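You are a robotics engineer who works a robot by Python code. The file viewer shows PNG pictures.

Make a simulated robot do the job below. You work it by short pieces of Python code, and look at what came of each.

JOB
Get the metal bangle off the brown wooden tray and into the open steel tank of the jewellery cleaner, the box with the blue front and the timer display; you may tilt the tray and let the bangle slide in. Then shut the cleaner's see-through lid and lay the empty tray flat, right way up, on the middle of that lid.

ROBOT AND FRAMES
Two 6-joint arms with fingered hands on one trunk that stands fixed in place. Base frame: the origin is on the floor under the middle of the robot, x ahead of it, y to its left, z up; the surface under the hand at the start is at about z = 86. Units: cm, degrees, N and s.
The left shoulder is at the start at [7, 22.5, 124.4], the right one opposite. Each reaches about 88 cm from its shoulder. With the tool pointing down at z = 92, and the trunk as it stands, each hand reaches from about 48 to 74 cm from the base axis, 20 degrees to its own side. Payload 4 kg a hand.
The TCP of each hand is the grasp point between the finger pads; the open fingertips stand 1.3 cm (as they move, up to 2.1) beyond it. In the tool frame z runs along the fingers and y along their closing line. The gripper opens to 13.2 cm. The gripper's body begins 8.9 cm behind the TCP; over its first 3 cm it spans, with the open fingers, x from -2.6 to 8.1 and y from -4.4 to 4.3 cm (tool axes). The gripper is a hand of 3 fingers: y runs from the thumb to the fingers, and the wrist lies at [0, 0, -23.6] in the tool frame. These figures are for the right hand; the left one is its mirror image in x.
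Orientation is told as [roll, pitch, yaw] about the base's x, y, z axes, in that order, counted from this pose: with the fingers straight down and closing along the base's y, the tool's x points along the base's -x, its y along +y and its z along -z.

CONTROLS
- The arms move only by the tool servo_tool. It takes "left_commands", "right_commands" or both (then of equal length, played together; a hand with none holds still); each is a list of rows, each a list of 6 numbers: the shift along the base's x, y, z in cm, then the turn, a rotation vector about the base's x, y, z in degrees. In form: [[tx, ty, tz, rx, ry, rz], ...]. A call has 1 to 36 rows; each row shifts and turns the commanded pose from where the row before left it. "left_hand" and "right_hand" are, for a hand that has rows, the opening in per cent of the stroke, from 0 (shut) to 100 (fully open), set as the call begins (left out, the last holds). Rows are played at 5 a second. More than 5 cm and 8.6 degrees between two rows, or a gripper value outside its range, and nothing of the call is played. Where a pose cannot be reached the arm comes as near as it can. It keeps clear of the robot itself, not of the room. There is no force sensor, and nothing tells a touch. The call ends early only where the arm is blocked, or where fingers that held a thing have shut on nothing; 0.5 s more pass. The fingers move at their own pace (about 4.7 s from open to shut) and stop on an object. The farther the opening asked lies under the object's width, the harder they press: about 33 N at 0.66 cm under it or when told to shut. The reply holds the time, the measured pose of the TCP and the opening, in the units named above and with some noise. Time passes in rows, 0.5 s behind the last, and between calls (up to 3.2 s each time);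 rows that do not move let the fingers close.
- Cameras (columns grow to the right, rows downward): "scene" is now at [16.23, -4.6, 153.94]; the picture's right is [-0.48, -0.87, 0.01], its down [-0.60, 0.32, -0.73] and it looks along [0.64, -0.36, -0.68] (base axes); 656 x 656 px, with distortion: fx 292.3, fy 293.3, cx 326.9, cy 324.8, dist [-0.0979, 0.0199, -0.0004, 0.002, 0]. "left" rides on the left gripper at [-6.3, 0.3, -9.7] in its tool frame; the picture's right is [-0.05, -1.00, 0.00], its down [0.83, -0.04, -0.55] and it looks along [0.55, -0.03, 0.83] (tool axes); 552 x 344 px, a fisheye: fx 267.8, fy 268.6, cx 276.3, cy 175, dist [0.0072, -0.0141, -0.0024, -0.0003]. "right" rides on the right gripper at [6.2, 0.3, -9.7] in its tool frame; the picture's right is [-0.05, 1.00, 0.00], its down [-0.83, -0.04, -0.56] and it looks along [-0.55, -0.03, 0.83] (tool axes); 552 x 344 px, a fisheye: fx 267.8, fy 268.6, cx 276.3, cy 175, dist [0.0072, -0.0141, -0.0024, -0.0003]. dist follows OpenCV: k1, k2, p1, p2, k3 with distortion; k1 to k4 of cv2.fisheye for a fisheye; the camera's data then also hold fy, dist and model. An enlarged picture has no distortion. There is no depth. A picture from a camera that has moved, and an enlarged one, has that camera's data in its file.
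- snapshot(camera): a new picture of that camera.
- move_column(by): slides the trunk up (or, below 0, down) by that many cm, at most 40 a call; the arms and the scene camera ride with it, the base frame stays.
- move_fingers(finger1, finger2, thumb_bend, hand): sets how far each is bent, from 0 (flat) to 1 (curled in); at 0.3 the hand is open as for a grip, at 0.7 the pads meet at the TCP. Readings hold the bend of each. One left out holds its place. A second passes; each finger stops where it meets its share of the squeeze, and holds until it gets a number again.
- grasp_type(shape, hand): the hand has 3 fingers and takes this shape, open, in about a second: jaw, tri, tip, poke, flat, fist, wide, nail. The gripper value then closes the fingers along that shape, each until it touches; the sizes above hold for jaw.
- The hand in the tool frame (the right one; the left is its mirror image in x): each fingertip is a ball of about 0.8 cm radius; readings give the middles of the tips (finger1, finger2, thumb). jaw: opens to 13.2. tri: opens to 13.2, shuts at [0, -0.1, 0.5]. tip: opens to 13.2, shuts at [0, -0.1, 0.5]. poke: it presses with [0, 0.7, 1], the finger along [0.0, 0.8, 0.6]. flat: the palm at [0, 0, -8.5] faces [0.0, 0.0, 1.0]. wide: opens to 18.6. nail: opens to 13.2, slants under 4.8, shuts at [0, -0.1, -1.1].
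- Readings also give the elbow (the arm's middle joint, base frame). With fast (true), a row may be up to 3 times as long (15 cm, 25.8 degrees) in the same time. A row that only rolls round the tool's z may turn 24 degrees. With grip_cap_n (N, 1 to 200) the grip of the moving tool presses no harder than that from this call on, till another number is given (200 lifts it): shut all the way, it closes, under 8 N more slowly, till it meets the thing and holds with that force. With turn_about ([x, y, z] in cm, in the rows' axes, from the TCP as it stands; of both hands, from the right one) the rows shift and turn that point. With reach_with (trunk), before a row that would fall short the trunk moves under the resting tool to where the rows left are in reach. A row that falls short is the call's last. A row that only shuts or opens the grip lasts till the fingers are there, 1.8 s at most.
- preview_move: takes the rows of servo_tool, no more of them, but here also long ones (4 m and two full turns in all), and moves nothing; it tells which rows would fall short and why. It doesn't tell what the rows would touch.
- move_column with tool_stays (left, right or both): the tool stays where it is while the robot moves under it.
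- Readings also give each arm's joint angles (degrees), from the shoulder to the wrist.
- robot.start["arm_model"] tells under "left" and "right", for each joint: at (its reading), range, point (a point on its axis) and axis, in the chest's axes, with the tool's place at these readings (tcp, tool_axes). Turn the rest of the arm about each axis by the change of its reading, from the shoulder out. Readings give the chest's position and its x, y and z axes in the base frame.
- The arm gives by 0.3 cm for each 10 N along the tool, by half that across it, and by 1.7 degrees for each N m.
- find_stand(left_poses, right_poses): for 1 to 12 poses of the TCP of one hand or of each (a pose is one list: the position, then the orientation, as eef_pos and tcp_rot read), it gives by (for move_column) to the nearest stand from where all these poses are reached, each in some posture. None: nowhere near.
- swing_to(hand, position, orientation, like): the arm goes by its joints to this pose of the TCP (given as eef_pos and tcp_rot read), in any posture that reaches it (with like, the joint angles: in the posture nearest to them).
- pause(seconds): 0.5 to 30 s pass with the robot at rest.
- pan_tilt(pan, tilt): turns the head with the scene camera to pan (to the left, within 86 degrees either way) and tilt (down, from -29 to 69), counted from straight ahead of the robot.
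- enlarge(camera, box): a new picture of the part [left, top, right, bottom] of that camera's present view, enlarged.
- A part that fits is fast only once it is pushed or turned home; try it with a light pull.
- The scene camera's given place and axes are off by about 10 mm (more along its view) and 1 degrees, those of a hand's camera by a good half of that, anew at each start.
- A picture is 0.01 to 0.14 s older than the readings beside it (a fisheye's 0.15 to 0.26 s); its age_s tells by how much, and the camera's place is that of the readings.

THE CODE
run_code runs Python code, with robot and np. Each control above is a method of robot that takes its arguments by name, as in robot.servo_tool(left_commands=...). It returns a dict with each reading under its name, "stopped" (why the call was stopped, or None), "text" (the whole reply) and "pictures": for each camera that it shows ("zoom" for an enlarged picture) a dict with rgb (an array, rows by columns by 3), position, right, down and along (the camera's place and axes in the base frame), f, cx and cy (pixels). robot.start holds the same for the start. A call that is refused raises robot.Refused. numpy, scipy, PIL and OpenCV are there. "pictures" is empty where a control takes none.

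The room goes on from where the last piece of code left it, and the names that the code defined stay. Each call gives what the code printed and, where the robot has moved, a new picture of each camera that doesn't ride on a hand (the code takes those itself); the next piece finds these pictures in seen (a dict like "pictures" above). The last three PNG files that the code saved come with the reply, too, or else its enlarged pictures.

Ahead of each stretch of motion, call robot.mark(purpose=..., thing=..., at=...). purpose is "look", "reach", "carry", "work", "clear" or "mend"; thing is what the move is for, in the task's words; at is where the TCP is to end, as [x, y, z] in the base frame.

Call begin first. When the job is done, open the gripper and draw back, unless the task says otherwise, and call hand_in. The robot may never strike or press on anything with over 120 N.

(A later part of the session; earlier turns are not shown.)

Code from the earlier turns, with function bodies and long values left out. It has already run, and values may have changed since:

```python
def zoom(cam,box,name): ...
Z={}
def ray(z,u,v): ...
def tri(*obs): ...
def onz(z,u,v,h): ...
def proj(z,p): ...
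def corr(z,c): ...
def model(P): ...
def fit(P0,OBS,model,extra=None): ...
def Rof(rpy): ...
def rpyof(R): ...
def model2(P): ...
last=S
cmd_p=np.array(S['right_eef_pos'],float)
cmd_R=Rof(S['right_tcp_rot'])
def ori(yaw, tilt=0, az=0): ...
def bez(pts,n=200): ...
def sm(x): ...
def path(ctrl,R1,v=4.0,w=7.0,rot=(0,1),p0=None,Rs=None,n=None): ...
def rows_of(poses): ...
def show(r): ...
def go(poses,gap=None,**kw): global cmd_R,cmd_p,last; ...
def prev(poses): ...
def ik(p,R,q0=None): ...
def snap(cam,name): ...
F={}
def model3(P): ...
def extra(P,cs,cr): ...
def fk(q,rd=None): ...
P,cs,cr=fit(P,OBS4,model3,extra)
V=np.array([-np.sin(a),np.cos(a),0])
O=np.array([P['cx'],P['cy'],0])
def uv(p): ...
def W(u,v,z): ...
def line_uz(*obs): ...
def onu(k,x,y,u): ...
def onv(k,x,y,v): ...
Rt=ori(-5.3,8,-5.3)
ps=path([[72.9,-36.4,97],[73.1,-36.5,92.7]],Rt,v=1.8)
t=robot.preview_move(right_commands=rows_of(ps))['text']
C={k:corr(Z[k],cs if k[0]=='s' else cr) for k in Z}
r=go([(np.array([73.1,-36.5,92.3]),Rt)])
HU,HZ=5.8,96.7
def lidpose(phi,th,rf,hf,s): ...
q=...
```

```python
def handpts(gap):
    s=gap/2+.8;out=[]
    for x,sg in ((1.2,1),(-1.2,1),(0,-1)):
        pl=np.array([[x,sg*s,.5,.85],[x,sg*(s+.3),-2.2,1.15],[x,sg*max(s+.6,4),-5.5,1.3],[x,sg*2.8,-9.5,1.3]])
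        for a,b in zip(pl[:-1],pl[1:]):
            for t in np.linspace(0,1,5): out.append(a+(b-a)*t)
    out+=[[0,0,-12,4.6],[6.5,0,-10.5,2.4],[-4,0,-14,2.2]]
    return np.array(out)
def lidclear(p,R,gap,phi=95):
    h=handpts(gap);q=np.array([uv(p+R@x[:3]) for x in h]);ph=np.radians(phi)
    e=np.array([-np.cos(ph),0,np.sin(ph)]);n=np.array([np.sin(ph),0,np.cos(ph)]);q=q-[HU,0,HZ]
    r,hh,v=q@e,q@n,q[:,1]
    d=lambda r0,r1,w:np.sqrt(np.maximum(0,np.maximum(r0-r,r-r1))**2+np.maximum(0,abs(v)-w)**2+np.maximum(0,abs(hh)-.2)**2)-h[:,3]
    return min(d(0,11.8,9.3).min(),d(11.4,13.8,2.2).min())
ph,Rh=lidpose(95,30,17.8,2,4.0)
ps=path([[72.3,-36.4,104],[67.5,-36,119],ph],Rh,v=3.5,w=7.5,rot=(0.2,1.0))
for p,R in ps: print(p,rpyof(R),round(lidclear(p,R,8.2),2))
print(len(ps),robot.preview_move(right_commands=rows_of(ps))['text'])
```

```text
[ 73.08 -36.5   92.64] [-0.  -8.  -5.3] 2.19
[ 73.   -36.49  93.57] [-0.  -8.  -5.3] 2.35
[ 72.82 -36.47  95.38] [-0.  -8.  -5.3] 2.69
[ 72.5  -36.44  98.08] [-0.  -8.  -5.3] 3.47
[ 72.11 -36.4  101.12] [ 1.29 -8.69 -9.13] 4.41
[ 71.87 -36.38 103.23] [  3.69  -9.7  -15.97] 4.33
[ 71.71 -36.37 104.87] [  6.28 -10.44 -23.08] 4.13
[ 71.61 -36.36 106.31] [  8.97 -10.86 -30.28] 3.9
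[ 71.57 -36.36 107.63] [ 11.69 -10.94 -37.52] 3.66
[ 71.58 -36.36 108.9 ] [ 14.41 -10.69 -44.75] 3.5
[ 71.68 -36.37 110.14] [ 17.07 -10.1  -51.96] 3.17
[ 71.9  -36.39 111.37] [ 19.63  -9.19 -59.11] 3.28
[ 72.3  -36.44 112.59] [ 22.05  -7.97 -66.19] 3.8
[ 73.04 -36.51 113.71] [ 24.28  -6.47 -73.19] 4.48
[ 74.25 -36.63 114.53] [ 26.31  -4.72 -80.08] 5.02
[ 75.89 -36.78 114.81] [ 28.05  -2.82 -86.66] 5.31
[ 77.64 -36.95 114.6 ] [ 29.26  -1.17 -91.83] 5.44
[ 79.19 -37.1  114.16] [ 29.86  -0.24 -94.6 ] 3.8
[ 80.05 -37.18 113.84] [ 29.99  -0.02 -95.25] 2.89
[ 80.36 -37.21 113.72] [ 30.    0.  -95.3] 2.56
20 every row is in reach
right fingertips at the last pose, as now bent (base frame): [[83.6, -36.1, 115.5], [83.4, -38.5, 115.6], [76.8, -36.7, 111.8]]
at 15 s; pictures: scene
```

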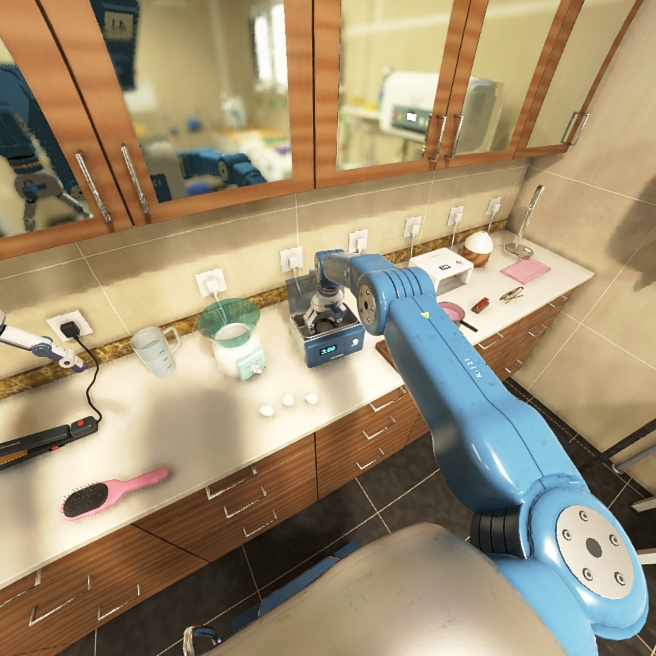

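```python
robot.mark(purpose='clear',thing='metal bangle',at=[72.3,-36.4,99.5])
ps=[(cmd_p+[0,0,.05*i],cmd_R) for i in range(1,5)]
ps+=path([[72.3,-36.4,99.5]],cmd_R,v=2.4,p0=ps[-1][0])
r=go(ps,gap=8.3)
Z['r7']=zoom('right',[110,20,440,330],'r7')
Z['s7']=zoom('scene',[272,258,382,372],'s7')
```

```text
t 18.0 stopped None
  right_eef_pos [71.94, -36.09, 100.07]
  right_tcp_rot [0.4, -7.9, -4.8]
  right_finger_gap 8.08
  right_bend [0.45, 0.45, 0.46]
  right_fingertips [[1.11, 4.87, 0.46], [-1.17, 4.89, 0.52], [0.02, -5.04, 0.4]]
  right_joint angles [114.9, 14.0, 0.0, 48.2, -4.9, -57.3, -96.0]
  right_elbow [36.39, -30.45, 134.86]
  chest position [2.39, -0.02, 124.31]
  cmd [ 72.3 -36.4  99.5] [-0.  -8.  -5.3]
r7 (552, 552, 3) {'position': array([ 64.46, -35.14, 108.81]), 'right': array([0.13, 0.99, 0.01]), 'down': array([ 0.74, -0.11,  0.66]), 'along': array([ 0.66, -0.08, -0.75]), 'f': 334.3, 'cx': 278.9, 'cy': 275.8, 'age_s': 0.17}
s7 (656, 656, 3) {'position': array([ 16.29,  -4.62, 153.94]), 'right': array([-0.48, -0.87,  0.01]), 'down': array([-0.6 ,  0.32, -0.73]), 'along': array([ 0.64, -0.36, -0.68]), 'f': 1673.0, 'cx': 327.9, 'cy': 384.7, 'age_s': 0.039}
at 18 s; pictures: scene, r7.png, s7.png
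```

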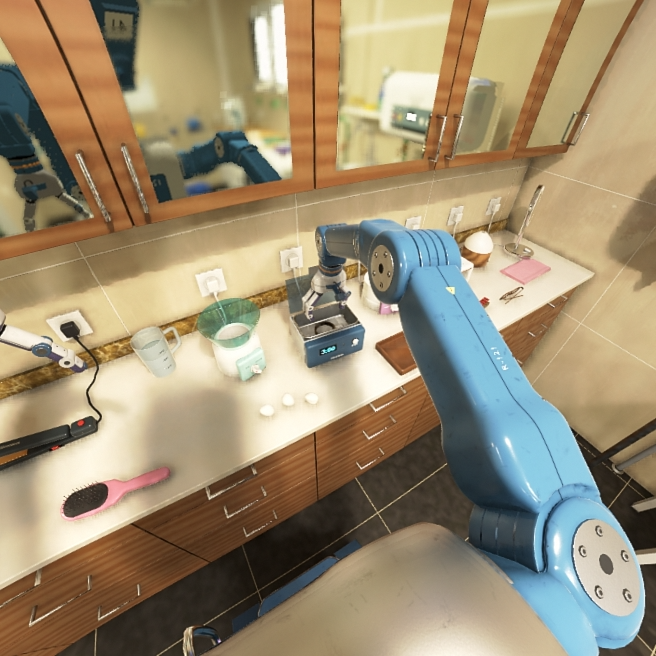

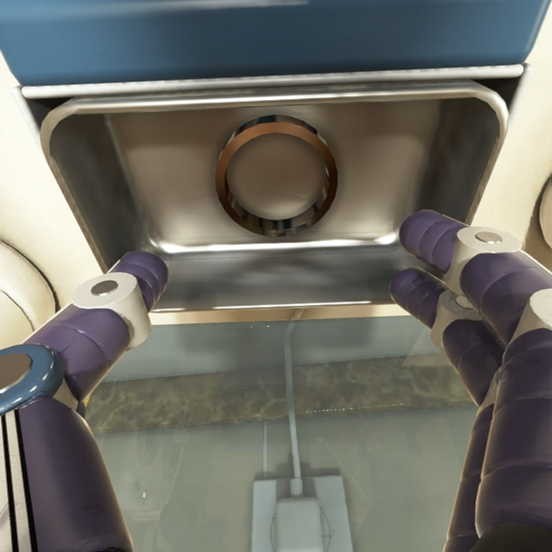

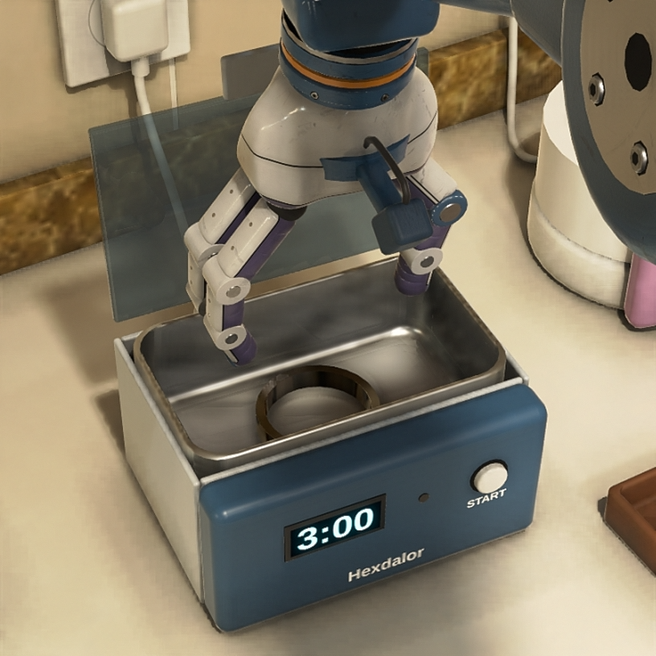

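```python
def rebase():
    global cmd_p,cmd_R
    cmd_p=np.array(last['right_eef_pos'],float);cmd_R=Rof(last['right_tcp_rot'])
rebase()
ph,Rh=lidpose(95,29,17.0,2,4.0)
ps=path([[71.3,-36.2,107],[72,-36.4,116.5],ph],Rh,v=3.2,w=7.6)
print([round(min(lidclear(p,R,g) for g in ((8.1,4.6) if i<9 else (4.6,))),1) for i,(p,R) in enumerate(ps)])
t=robot.preview_move(right_commands=rows_of(ps))['text'];print(len(ps),t)
ok=min(min(lidclear(p,R,g) for g in ((8.1,4.6) if i<9 else (4.6,))) for i,(p,R) in enumerate(ps))>0.6
if ok and t.startswith('every row'):
    robot.mark(purpose='reach',thing="cleaner's see-through lid",at=[float(x) for x in lidpose(95,28,12.8,1.9,4)[0]])
    r=go(ps,gap=4.7)
    F['r8']=snap('right','r8')
    Z['r8']=zoom('right',[150,40,400,290],'r8z')
    Z['s8']=zoom('scene',[262,228,382,348],'s8')
```

```text
[np.float64(4.8), np.float64(4.7), np.float64(4.5), np.float64(4.2), np.float64(3.9), np.float64(3.5), np.float64(3.1), np.float64(2.7), np.float64(2.2), np.float64(2.9), np.float64(3.0), np.float64(3.2), np.float64(3.2), np.float64(2.9), np.float64(1.9), np.float64(1.3), np.float64(1.2)]
17 every row is in reach
right fingertips at the last pose, as now bent (base frame): [[84.9, -36.5, 114.7], [84.7, -38.9, 114.7], [76.1, -36.9, 110.0]]
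t 21.9 stopped None
  right_eef_pos [80.24, -37.13, 112.93]
  right_tcp_rot [27.7, 0.2, -95.3]
  right_finger_gap 4.68
  right_bend [0.56, 0.56, 0.56]
  right_fingertips [[1.2, 3.07, 0.48], [-1.17, 3.15, 0.51], [0.06, -3.21, 0.46]]
  right_joint angles [120.1, 13.6, 0.0, 39.3, -3.3, -51.6, -6.6]
  right_elbow [35.75, -30.25, 137.66]
  chest position [2.35, -0.01, 124.31]
  cmd [ 80.29 -37.2  112.95] [ 29.    0.  -95.3]
r8z (552, 552, 3) {'position': array([ 76.72, -30.58, 121.63]), 'right': array([ 0.87, -0.14,  0.46]), 'down': array([-0.37, -0.8 ,  0.47]), 'along': array([ 0.31, -0.58, -0.75]), 'f': 495.7, 'cx': 279.2, 'cy': 301.6, 'age_s': 0.171}
s8 (656, 656, 3) {'position': array([ 16.24,  -4.6 , 153.95]), 'right': array([-0.48, -0.87,  0.01]), 'down': array([-0.6 ,  0.32, -0.73]), 'along': array([ 0.64, -0.36, -0.68]), 'f': 1574.1, 'cx': 355.9, 'cy': 529.3, 'age_s': 0.039}
at 22 s; pictures: scene, r8.png, r8z.png, s8.png
```

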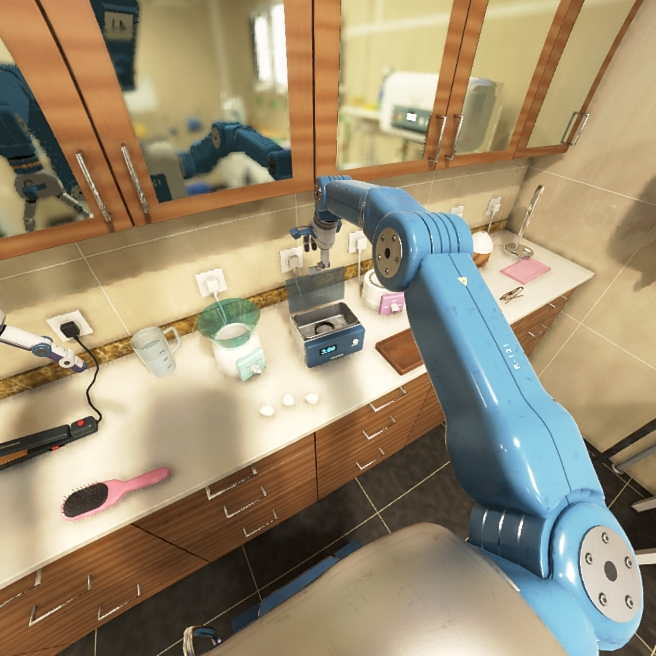

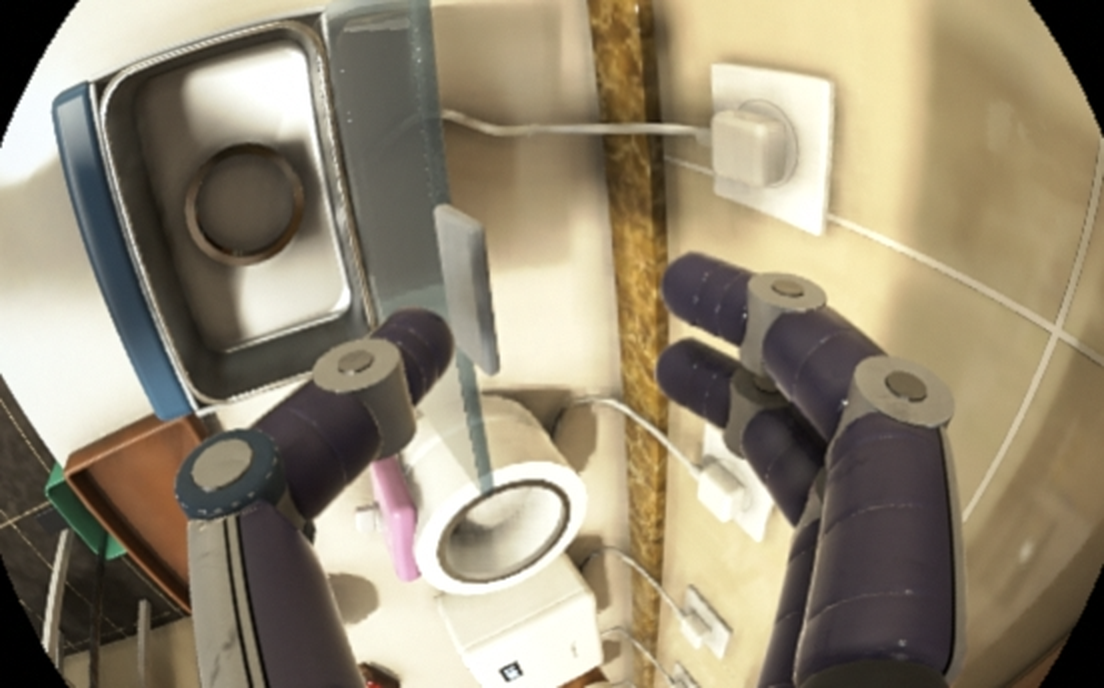

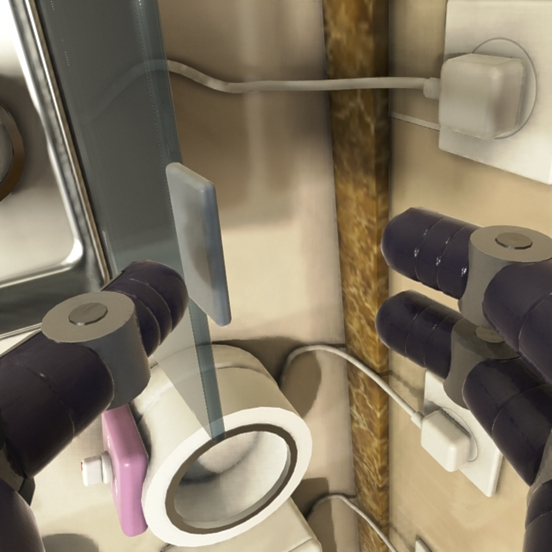

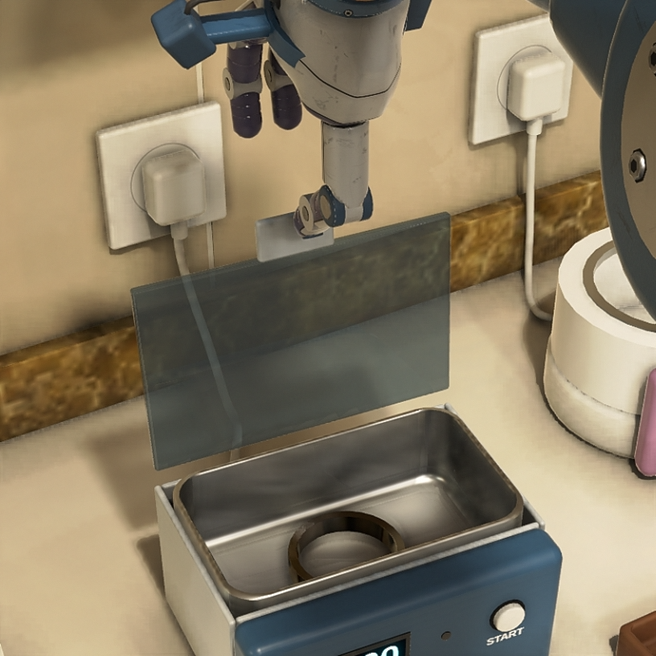

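```python
Z['r8b']=zoom('right',[10,0,250,230],'r8b')
C={k:corr(Z[k],cs if k[0]=='s' else cr) for k in Z}
def T3(*o):
    p,e=tri(*[(C[k],x,y) for k,x,y in o]);return uv(p),e
print('tab top L',T3(('r8',210,184),('s_cl',221,57),('r_cl',313,482)))
print('tab top R',T3(('r8',226,323),('s_cl',302,39),('r_cl',235,478)))
print('tab bot L',T3(('r8',172,164),('s_cl',225,100),('r_cl',320,445)))
print('lid top R',T3(('r8',217,439),('s8',450,212)))
print('lid top mid',onu('r8',158,20,6.8))
p8=np.array(last['right_eef_pos']);R8=Rof(last['right_tcp_rot'])
def ontoolx(k,u,v,x,p,R):
    o,d=ray(C[k],u,v);o=R.T@(o-p);d=R.T@d;return o+d*(x-o[0])/d[0]
print('thumb dip',ontoolx('r8',88,314,1.0,p8,R8),'f1 dip',ontoolx('r8',514,240,2.2,p8,R8))
for t in last['right_fingertips']: print(uv(p8+R8@t),proj(C['r8'],p8+R8@t))
```

```text
r8b (552, 552, 3) {'position': array([ 76.72, -30.58, 121.63]), 'right': array([ 0.87, -0.14,  0.46]), 'down': array([-0.37, -0.8 ,  0.47]), 'along': array([ 0.31, -0.58, -0.75]), 'f': 222.8, 'cx': 477.5, 'cy': 477.5, 'age_s': 0.171}
tab top L (array([  6.31,   2.34, 111.02]), [0.03, 0.05, 0.04])
tab top R (array([  6.36,  -1.94, 110.84]), [0.14, 0.07, 0.07])
tab bot L (array([  6.15,   2.23, 108.63]), [0.04, 0.07, 0.05])
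lid top R (array([  6.2 ,  -8.93, 108.56]), [0.2, 0.2])
lid top mid [  6.8    5.47 107.17]
thumb dip [ 1.   -3.87 -2.11] f1 dip [ 2.2   3.89 -2.18]
[ 10.22   1.26 113.94] [421.6  229.48]
[ 10.3   -1.11 113.94] [414.09 313.58]
[  4.65   0.13 111.03] [157.71 284.53]
at 22 s; pictures: r8b.png
```

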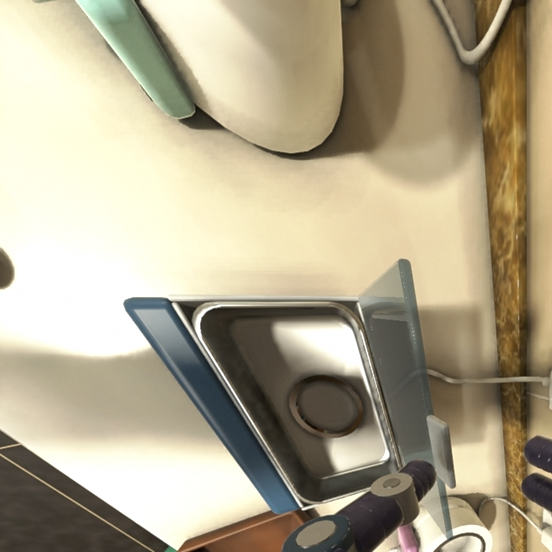

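```python
print('lid bot L',T3(('r8b',361,296),('s_cl',114,321),('r_cl',452,312),('r1_c',262,502)),'top L',T3(('r8b',404,261),('s_cl',90,128),('r_cl',441,452)),'bfL',T3(('r8b',172,299),('s_cl',197,483),('r_cl',455,163)))
HU,HZ=5.8,96.75
def handpts(gap):
    s=gap/2+.8;out=[]
    for x,sg in ((1.2,1),(-1.2,1),(0,-1)):
        pl=np.array([[x,sg*s-.05,.5,.8],[x,sg*(s+.7),-2.15,1.0],[x,sg*max(s+1.2,4),-5.3,1.3],[x,sg*2.8,-9.5,1.3]])
        for a,b in zip(pl[:-1],pl[1:]):
            for t in np.linspace(0,1,7): out.append(a+(b-a)*t)
    out+=[[0,0,-12,4.6],[6.5,0,-10.5,2.4],[-4,0,-14,2.2]]
    return np.array(out)
def lidc(p,R,gap,phi):
    h=handpts(gap);q=np.array([uv(p+R@x[:3]) for x in h]);ph=np.radians(phi)
    e=np.array([-np.cos(ph),0,np.sin(ph)]);n=np.array([np.sin(ph),0,np.cos(ph)]);q=q-[HU,0,HZ]
    r,hh,v=q@e,q@n,q[:,1]
    d=lambda r0,r1,w:np.sqrt(np.maximum(0,np.maximum(r0-r,r-r1))**2+np.maximum(0,abs(v)-w)**2+np.maximum(0,abs(hh)-.2)**2)-h[:,3]
    D=np.minimum(d(0,11.85,9.3),d(11.7,14.1,2.2));return np.array([D[:42].min(),D[42:63].min()])
rebase()
g=1.9;s_=g+1.6
pa,Ra=lidpose(92.3,27.5,12.8,1.6,s_)
ps=[];phis=[];gaps=[]
for i,(a,b) in enumerate([(.2,.04),(.5,.2),(.8,.45),(.95,.72),(1,.92),(1,1)]):
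    d=pa-cmd_p;ps.append((cmd_p+d*[a,a,b],Ra));phis.append(92.3);gaps.append(max(g,4.7-.56*(i+1)))
N=21;tt=(np.arange(N)+.5)/N;vel=sm(tt/.2)*sm((1-tt)/.45)+.16;u=np.cumsum(vel)/vel.sum()
for x in u:
    phi=92.3*(1-x);th=np.interp(phi,[0,92],[23,27.5]);rf=np.interp(phi,[0,9,20,45,92],[12.25,11.45,11.35,12.0,12.8]);hf=np.interp(phi,[0,8,75,92.3],[1.0,1.15,1.3,1.6])
    ps.append(lidpose(phi,th,rf,hf,s_));phis.append(phi);gaps.append(g)
for (p,R),f,gg in zip(ps,phis,gaps): print(uv(p),round(f,1),lidc(p,R,gg,f),'thumb',uv(p+R@[0,-gg/2-.85,.45]))
print(robot.preview_move(right_commands=rows_of(ps))['text'])
```

```text
lid bot L (array([ 5.48,  9.18, 97.05]), [0.14, 0.16, 0.05, 0.07]) top L (array([  6.24,   9.16, 108.79]), [0.25, 0.12, 0.14]) bfL (array([-6.06,  9.17, 95.8 ]), [0.18, 0.09, 0.1])
[  7.05   0.05 112.78] 92.3 [3.47 0.68] thumb [  4.67   0.05 111.03]
[  6.72   0.03 112.17] 92.3 [2.56 0.74] thumb [  4.59   0.03 110.55]
[  6.39   0.01 111.22] 92.3 [1.49 0.79] thumb [  4.51   0.01 109.73]
[  6.23   0.   110.2 ] 92.3 [0.75 0.67] thumb [  4.59   0.   108.84]
[  6.17  -0.   109.44] 92.3 [0.21 0.45] thumb [  4.78  -0.   108.21]
[  6.17  -0.   109.13] 92.3 [0.14 0.44] thumb [  4.78  -0.   107.9 ]
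[  5.92   0.   109.16] 91.3 [0.15 0.49] thumb [  4.53   0.   107.93]
[  5.35  -0.   109.19] 88.9 [0.17 0.6 ] thumb [  3.96  -0.   107.96]
[  4.34   0.   109.18] 84.7 [0.21 0.78] thumb [  2.94   0.   107.95]
[  2.99   0.   109.03] 78.9 [0.27 1.  ] thumb [  1.59   0.   107.82]
[  1.61   0.   108.74] 72.8 [0.3  1.16] thumb [  0.2   -0.   107.53]
[  0.34   0.   108.32] 66.7 [0.28 1.21] thumb [ -1.07   0.   107.12]
[ -0.86  -0.   107.77] 60.6 [0.27 1.23] thumb [ -2.28  -0.   106.57]
[ -1.99   0.   107.1 ] 54.5 [0.25 1.19] thumb [ -3.42   0.   105.91]
[ -3.03  -0.   106.31] 48.4 [0.24 0.99] thumb [ -4.46   0.   105.14]
[ -3.95   0.   105.42] 42.3 [0.23 0.78] thumb [ -5.39   0.   104.25]
[ -4.74  -0.   104.42] 36.2 [0.21 0.56] thumb [ -6.18  -0.   103.26]
[ -5.4    0.   103.36] 30.1 [0.2  0.31] thumb [ -6.85   0.   102.2 ]
[ -5.93  -0.   102.28] 24.1 [0.19 0.07] thumb [ -7.38  -0.   101.13]
[ -6.35  -0.   101.25] 18.6 [ 0.17 -0.09] thumb [ -7.81  -0.   100.11]
[ -6.76  -0.   100.36] 13.7 [ 0.16 -0.18] thumb [-8.23 -0.   99.22]
[-7.05  0.   99.58] 9.6 [ 0.15 -0.18] thumb [-8.52  0.   98.45]
[-7.45 -0.   98.93] 6.3 [ 0.12 -0.05] thumb [-8.93 -0.   97.81]
[-7.77  0.   98.41] 3.8 [0.07 0.18] thumb [-9.25  0.   97.28]
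[-7.98  0.   98.02] 2.1 [0.04 0.36] thumb [-9.46  0.   96.9 ]
[-8.11 -0.   97.75] 0.9 [0.02 0.49] thumb [-9.59 -0.   96.63]
[-8.21 -0.   97.55] 0.0 [-0.    0.58] thumb [-9.69  0.   96.43]
every row is in reach
right fingertips at the last pose, as now bent (base frame): [[68.0, -35.0, 98.2], [67.8, -37.4, 98.2], [62.1, -35.7, 95.7]]
at 22 s; pictures: scene
```

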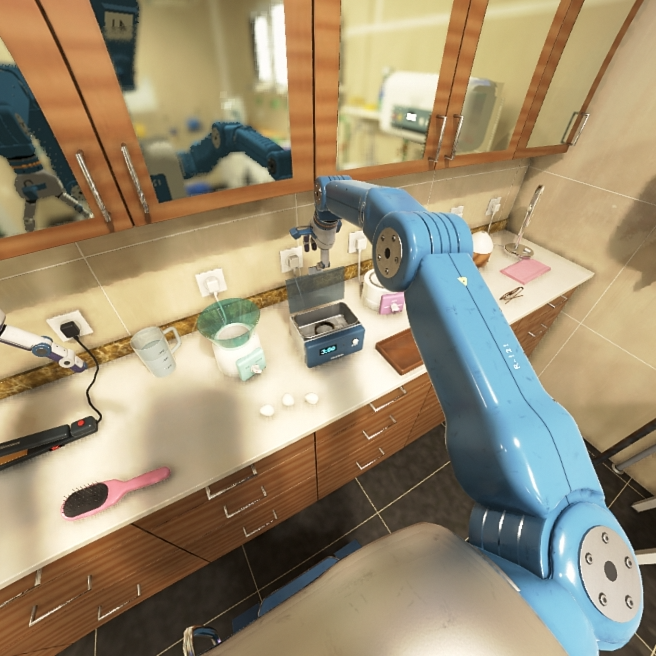

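```python
HU,HZ=5.7,96.85
g=2.0;s_=g+1.6
pa,Ra=lidpose(92.7,27.5,12.7,1.65,s_)
ps=[];phis=[];gaps=[]
for i,(a,b) in enumerate([(.2,.04),(.5,.2),(.8,.45),(.95,.72),(1,.92),(1,1)]):
    d=pa-cmd_p;ps.append((cmd_p+d*[a,a,b],Ra));phis.append(92.7);gaps.append(max(g,4.7-.56*(i+1)))
N=15;tt=(np.arange(N)+.5)/N;vel=sm(tt/.28)*sm((1-tt)/.28)+.16;u=np.cumsum(vel)/vel.sum()
for x in u:
    phi=92.7+(28-92.7)*x;th=np.interp(phi,[0,92],[26,27.5]);rf=np.interp(phi,[28,45,92],[11.9,12.1,12.7]);hf=np.interp(phi,[8,75,92.7],[1.15,1.3,1.65])
    ps.append(lidpose(phi,th,rf,hf,s_));phis.append(phi);gaps.append(g)
cl=np.array([lidc(p,R,gg,f) for (p,R),f,gg in zip(ps,phis,gaps)]);print(cl.T)
if cl.min()>0.1:
    robot.mark(purpose='work',thing="cleaner's see-through lid",at=[64.8,-35.8,97.5])
    r=go(ps,gap=g)
    F['r9']=snap('right','r9')
    Z['r9']=zoom('right',[150,40,400,290],'r9z')
    Z['s9']=zoom('scene',[272,258,382,372],'s9')
```

```text
[[3.41 2.49 1.44 0.71 0.22 0.13 0.14 0.16 0.2  0.25 0.3  0.29 0.27 0.26 0.25 0.24 0.22 0.21 0.2  0.2  0.19]
 [0.67 0.73 0.78 0.66 0.48 0.46 0.51 0.62 0.81 1.03 1.23 1.29 1.33 1.32 1.25 1.07 0.9  0.73 0.62 0.56 0.54]]
t 26.3 stopped None
  right_eef_pos [67.08, -36.1, 103.15]
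  right_tcp_rot [27.1, 0.1, -95.6]
  right_finger_gap 1.96
  right_bend [0.64, 0.64, 0.64]
  right_fingertips [[1.2, 1.81, 0.46], [-1.2, 1.81, 0.54], [0.03, -1.83, 0.43]]
  right_joint angles [138.8, 21.7, 0.0, 92.4, -31.9, -18.8, 14.9]
  right_elbow [28.88, -34.35, 144.98]
  chest position [2.36, -0.01, 124.31]
  cmd [ 66.98 -35.96 103.16] [ 26.46   0.   -95.3 ]
r9z (552, 552, 3) {'position': array([ 63.5 , -29.37, 111.76]), 'right': array([ 0.88, -0.14,  0.45]), 'down': array([-0.37, -0.8 ,  0.47]), 'along': array([ 0.3 , -0.59, -0.75]), 'f': 495.7, 'cx': 279.2, 'cy': 301.6, 'age_s': 0.159}
s9 (656, 656, 3) {'position': array([ 16.25,  -4.6 , 153.95]), 'right': array([-0.48, -0.87,  0.01]), 'down': array([-0.6 ,  0.32, -0.73]), 'along': array([ 0.64, -0.36, -0.68]), 'f': 1673.0, 'cx': 327.9, 'cy': 384.7, 'age_s': 0.028}
at 26 s; pictures: scene, r9.png, r9z.png, s9.png
```

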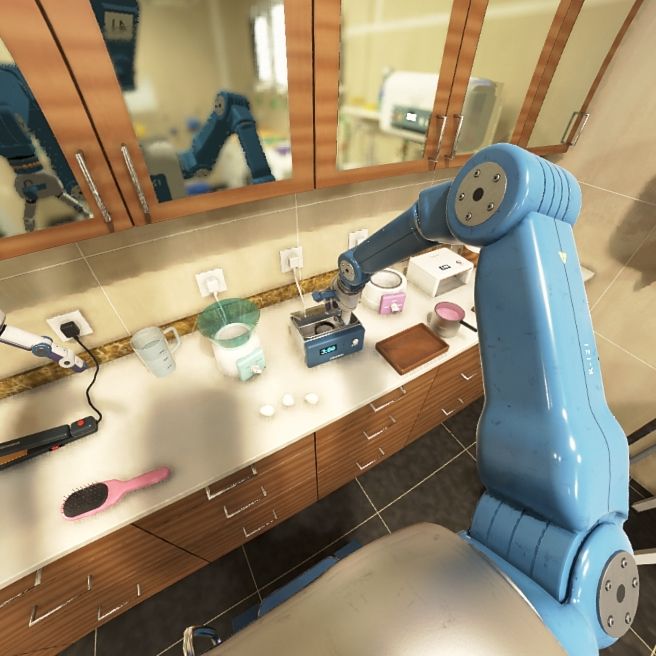

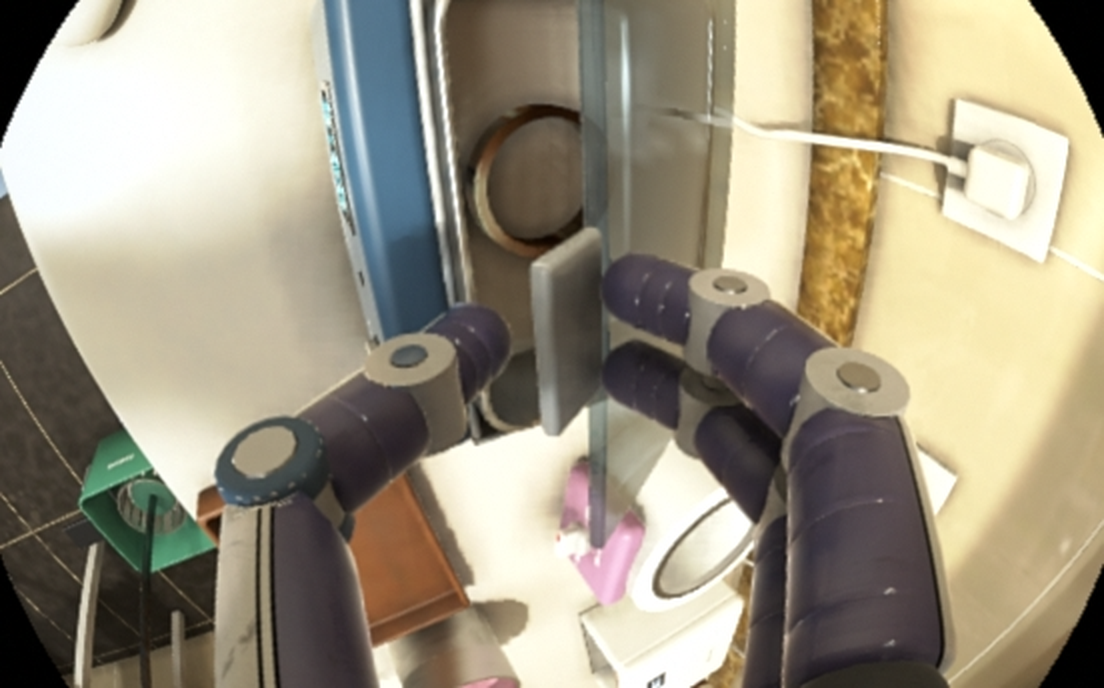

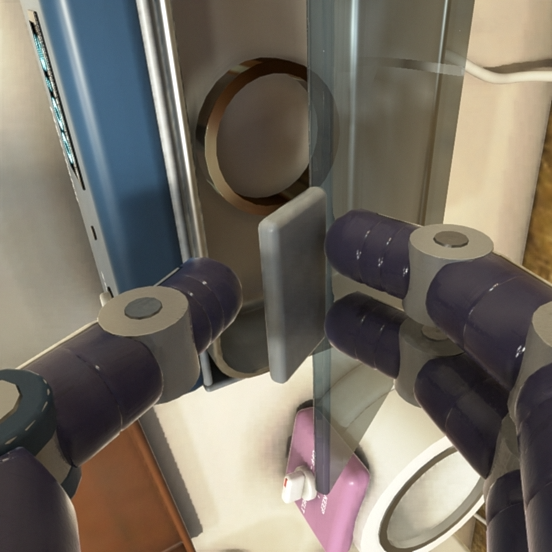

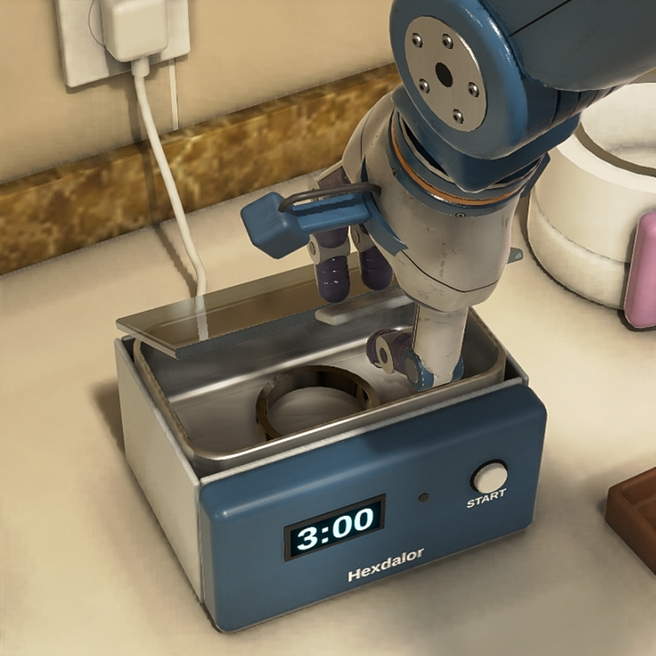

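```python
C={k:corr(Z[k],cs if k[0]=='s' else cr) for k in Z}
print('lid front R',T3(('r9',322,492),('s9',520,255)))
print('tab tip L',T3(('r9',268,228),('s9',334,321)))
print('tab root L',T3(('r9',316,190),('s9',317,313)))
print('tab tip R',onv('r9',280,380,-2.05))
print('lid back L',onv('s9',116,322,9.25),onv('s_cl',114,321,9.25))
p9=np.array(last['right_eef_pos']);R9=Rof(last['right_tcp_rot'])
for t in last['right_fingertips']: print(uv(p9+R9@t),proj(C['r9'],p9+R9@t),proj(C['s9'],p9+R9@t))
print('front rim',line_uz(('r5',280,94),('s_cl',340,413),('r_cl',310,166),('r1_c',300,343),('r6',280,143),('r7',280,95),('r9',180,150)))
print('rim L',T3(('r8b',270,304),('s_cl',165,405)),'rim R',uv(onz(C['r9'],250,375,96.4)))
```

```text
lid front R (array([ -4.94,  -8.7 , 102.94]), [0.22, 0.22])
tab tip L (array([ -7.42,   2.65, 104.85]), [0.02, 0.02])
tab root L (array([ -6.34,   3.01, 104.63]), [0.02, 0.02])
tab tip R [ -6.78  -2.05 103.59]
lid back L [ 5.45  9.25 97.14] [ 5.75  9.25 96.95]
[ -4.1    1.06 103.57] [376.26 237.84] [334.09 291.71]
[ -4.07  -1.34 103.49] [369.67 320.62] [378.91 279.53]
[ -7.36  -0.09 101.93] [223.82 288.1 ] [384.85 351.83]
front rim (array([-5.85, 96.69]), array([-0.28, -0.36, -0.03,  0.29, -0.17, -0.02,  0.58]))
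rim L (array([-0.89,  8.79, 96.36]), [0.12, 0.12]) rim R [-4.83 -8.32 96.4 ]
at 26 s; pictures: none, as the robot has not moved
```

```python
ps=[];phis=[]
N=10;tt=(np.arange(N)+.5)/N;vel=sm(tt/.3)*sm((1-tt)/.55)+.2;u=np.cumsum(vel)/vel.sum()
for x in u:
    phi=28*(1-x);th=np.interp(phi,[0,28],[23,26.5]);rf=np.interp(phi,[0,14,28],[12.45,12.25,11.9]);hf=np.interp(phi,[0,8,28],[0.9,1.15,1.2])
    ps.append(lidpose(phi,th,rf,hf,s_));phis.append(phi)
print(np.array([lidc(p,R,g,f) for (p,R),f in zip(ps,phis)]).T)
robot.mark(purpose='work',thing="cleaner's see-through lid",at=[float(x) for x in ps[-1][0]])
r=go(ps)
F['r10']=snap('right','r10')
Z['r10']=zoom('right',[150,40,400,290],'r10z')
Z['s10']=zoom('scene',[272,270,382,380],'s10')
```

```text
[[ 0.2   0.19  0.18  0.17  0.16  0.14  0.04 -0.03 -0.07 -0.1 ]
 [ 0.53  0.49  0.49  0.48  0.53  0.61  0.73  0.81  0.86  0.89]]
t 28.6 stopped None
  right_eef_pos [64.57, -35.83, 97.54]
  right_tcp_rot [23.3, 0.0, -95.6]
  right_finger_gap 1.96
  right_bend [0.64, 0.64, 0.64]
  right_fingertips [[1.2, 1.81, 0.46], [-1.2, 1.81, 0.54], [0.03, -1.83, 0.43]]
  right_joint angles [133.8, 22.4, 0.0, 94.6, -36.7, -15.8, 19.4]
  right_elbow [30.44, -34.64, 142.77]
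  chest position [2.36, 0.0, 124.31]
  cmd [ 64.47 -35.73  97.53] [ 23.    0.  -95.3]
r10z (552, 552, 3) {'position': array([ 61.54, -29.22, 106.54]), 'right': array([ 0.91, -0.14,  0.4 ]), 'down': array([-0.34, -0.8 ,  0.49]), 'along': array([ 0.25, -0.58, -0.77]), 'f': 495.7, 'cx': 279.2, 'cy': 301.6, 'age_s': 0.161}
s10 (656, 656, 3) {'position': array([ 16.25,  -4.59, 153.95]), 'right': array([-0.48, -0.87,  0.01]), 'down': array([-0.6 ,  0.32, -0.73]), 'along': array([ 0.64, -0.36, -0.68]), 'f': 1730.8, 'cx': 327.7, 'cy': 326.8, 'age_s': 0.03}
at 29 s; pictures: scene, r10.png, r10z.png, s10.png
```

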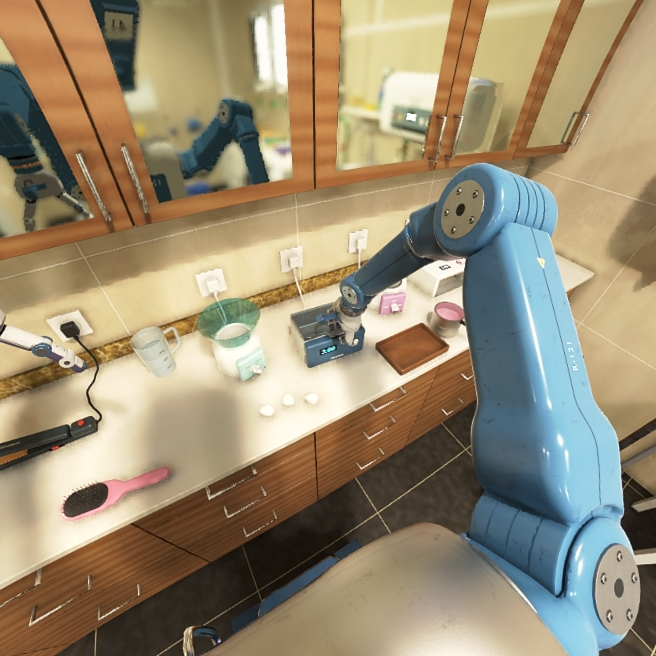

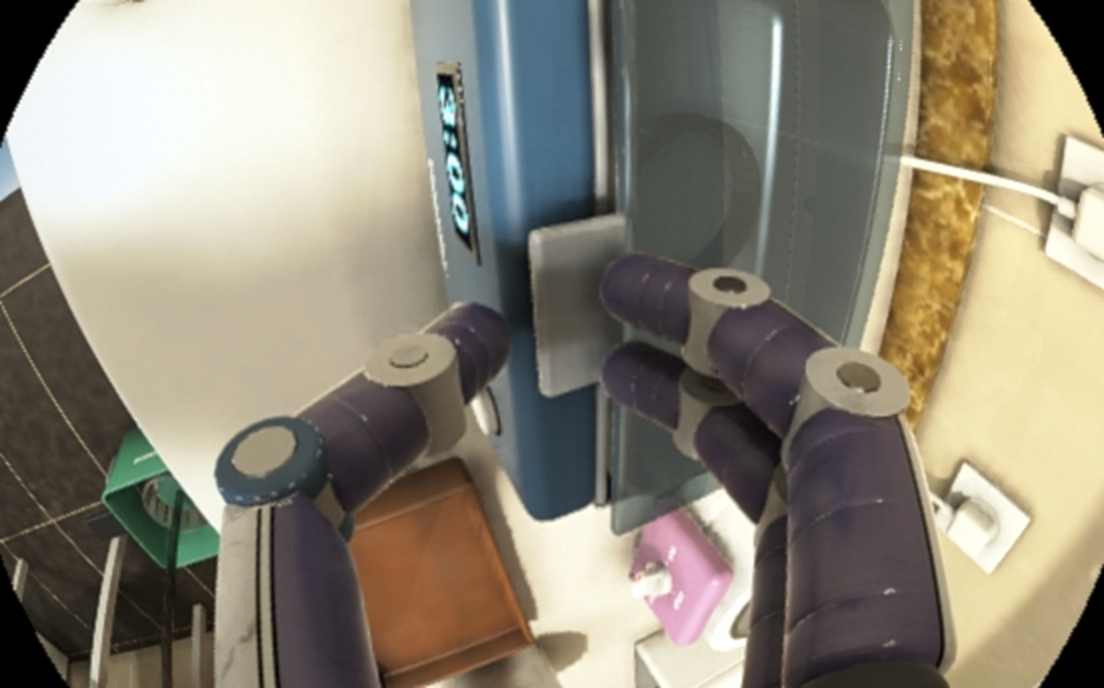

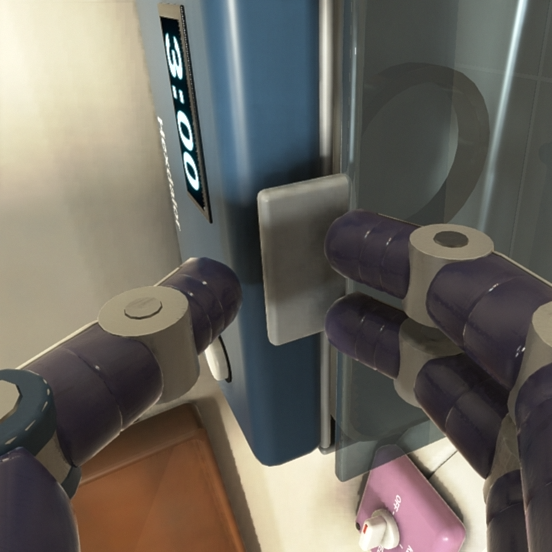

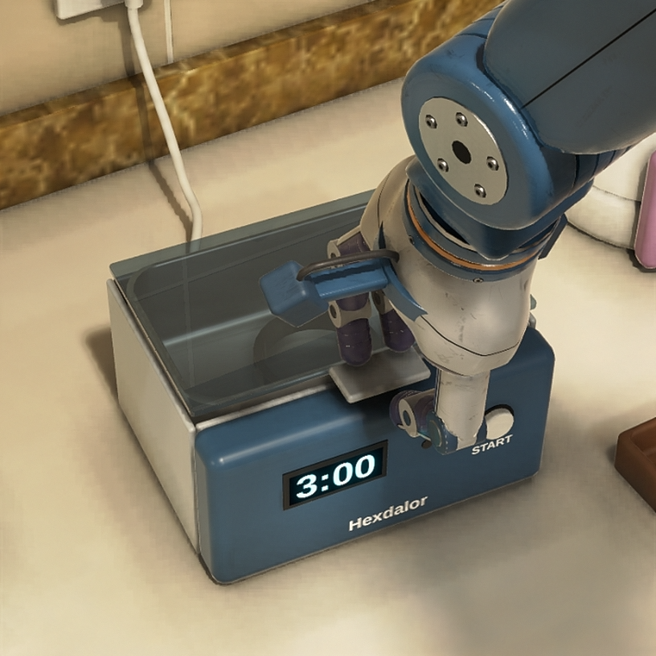

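```python
Z['s10b']=zoom('scene',[283,305,323,350],'s10b')
Z['r10b']=zoom('right',[260,190,380,290],'r10b')
C={k:corr(Z[k],cs if k[0]=='s' else cr) for k in Z}
print('tab tip L',T3(('r10',262,193),('s10',351,397)))
print('tab root L',T3(('r10',347,176),('s10',329,369)))
print('tab tip R',T3(('r10',272,344),('s10',430,372)))
p9=np.array(last['right_eef_pos']);R9=Rof(last['right_tcp_rot'])
for t in last['right_fingertips']: print(uv(p9+R9@t),proj(C['r10'],p9+R9@t),proj(C['s10'],p9+R9@t))
```

```text
s10b (656, 656, 3) {'position': array([ 16.25,  -4.59, 153.95]), 'right': array([-0.48, -0.87,  0.01]), 'down': array([-0.6 ,  0.32, -0.73]), 'along': array([ 0.64, -0.36, -0.68]), 'f': 4021.6, 'cx': 658.5, 'cy': 290.6, 'age_s': 0.03}
r10b (552, 552, 3) {'position': array([ 61.54, -29.22, 106.54]), 'right': array([ 0.91, -0.14,  0.4 ]), 'down': array([-0.34, -0.8 ,  0.49]), 'along': array([ 0.25, -0.58, -0.77]), 'f': 1101.3, 'cx': 71.3, 'cy': -20.8, 'age_s': 0.161}
tab tip L (array([-9.42,  2.68, 98.19]), [0.04, 0.04])
tab root L (array([-8.05,  3.09, 98.99]), [0.04, 0.04])
tab tip R (array([-9.15, -1.54, 97.68]), [0.15, 0.15])
[-6.6   1.1  97.83] [373.5  231.59] [354.88 354.75]
[-6.58 -1.3  97.76] [367.25 314.55] [399.86 341.31]
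[-9.96 -0.05 96.42] [222.1  281.99] [407.33 414.41]
at 29 s; pictures: s10b.png, r10b.png
```

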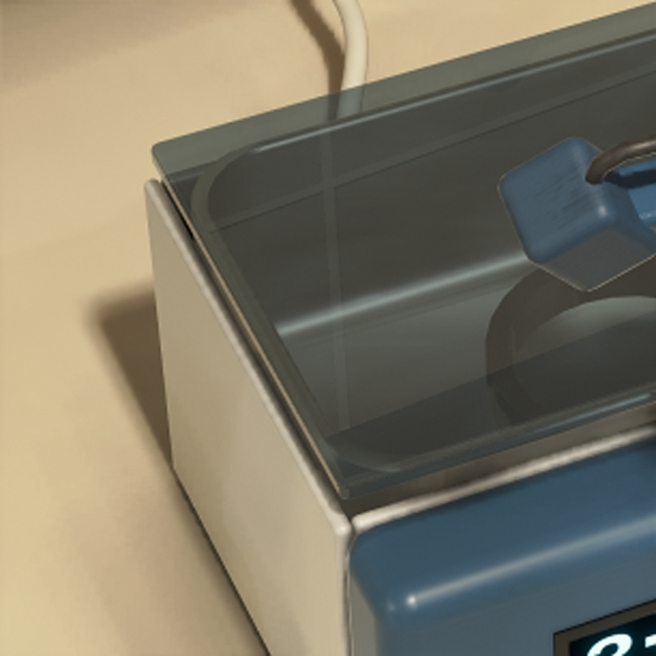

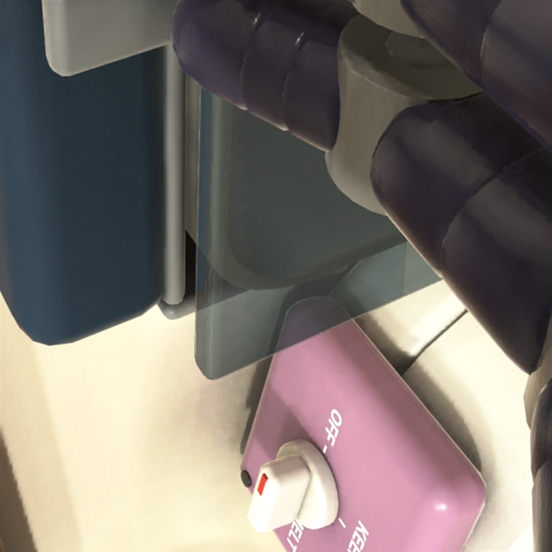

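```python
for n,a in (('lid back top',(153,147)),('lid front top',(346,486)),('lid front bot',(346,499)),('body back',(149,181)),('body front',(348,520))): print(n,onv('s10b',*a,9.2))
print('lid front R top',onv('r10b',213,378,-9.2),uv(onz(C['r10b'],213,378,97.0)),'lid R edge',onv('r10b',440,281,-9.2),uv(onz(C['r10b'],440,281,97.0)))
print('body R',uv(onz(C['r10b'],172,318,95.5)),uv(onz(C['r10b'],400,240,95.5)))
print('lid front edge',uv(onz(C['r10'],352,100,97.0)),'lid back edge',uv(onz(C['s10b'],500,45,97.0)))
```

```text
lid back top [ 5.38  9.2  96.97]
lid front top [-6.14  9.2  97.02]
lid front bot [-6.09  9.2  96.6 ]
body back [ 6.    9.2  95.48]
body front [-6.12  9.2  96.03]
lid front R top [-6.58 -9.2  96.88] [-6.65 -9.   97.  ] lid R edge [-2.01 -9.2  96.87] [-2.15 -9.   97.  ]
body R [-6.59 -9.23 95.5 ] [-1.74 -9.61 95.5 ]
lid front edge [-6.78  3.87 97.  ] lid back edge [ 5.45  0.9  97.  ]
at 29 s; pictures: none, as the robot has not moved
```

```python
robot.mark(purpose='work',thing="cleaner's see-through lid",at=[64.5,-35.7,97.2])
r=go([(cmd_p+[0,0,-.33],cmd_R)])
Z['s11b']=zoom('scene',[283,305,323,350],'s11b')
Z['r11b']=zoom('right',[260,190,380,290],'r11b')
Z['s11t']=zoom('scene',[365,300,465,400],'s11t')
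```

```text
t 29.2 stopped None
  right_eef_pos [64.61, -35.69, 97.46]
  right_tcp_rot [23.7, 0.0, -95.6]
  right_finger_gap 2.0
  right_bend [0.64, 0.64, 0.64]
  right_fingertips [[1.2, 1.81, 0.46], [-1.2, 1.81, 0.54], [0.03, -1.83, 0.43]]
  right_joint angles [133.6, 22.4, 0.0, 94.6, -37.3, -15.3, 20.1]
  right_elbow [30.69, -34.9, 142.79]
  chest position [2.31, -0.06, 124.4]
  cmd [ 64.47 -35.73  97.2 ] [ 23.    0.  -95.3]
s11b (656, 656, 3) {'position': array([ 16.13,  -4.58, 153.97]), 'right': array([-0.48, -0.87,  0.01]), 'down': array([-0.6 ,  0.32, -0.73]), 'along': array([ 0.64, -0.36, -0.68]), 'f': 4021.6, 'cx': 658.5, 'cy': 290.6, 'age_s': 0.047}
r11b (552, 552, 3) {'position': array([ 61.53, -29.23, 106.44]), 'right': array([ 0.91, -0.14,  0.4 ]), 'down': array([-0.34, -0.8 ,  0.49]), 'along': array([ 0.25, -0.58, -0.77]), 'f': 1101.3, 'cx': 71.3, 'cy': -20.8, 'age_s': 0.179}
s11t (656, 656, 3) {'position': array([ 16.13,  -4.58, 153.97]), 'right': array([-0.48, -0.87,  0.01]), 'down': array([-0.6 ,  0.32, -0.73]), 'along': array([ 0.64, -0.36, -0.68]), 'f': 1852.8, 'cx': -241.8, 'cy': 163.7, 'age_s': 0.047}
at 29 s; pictures: scene, s11b.png, r11b.png, s11t.png
```

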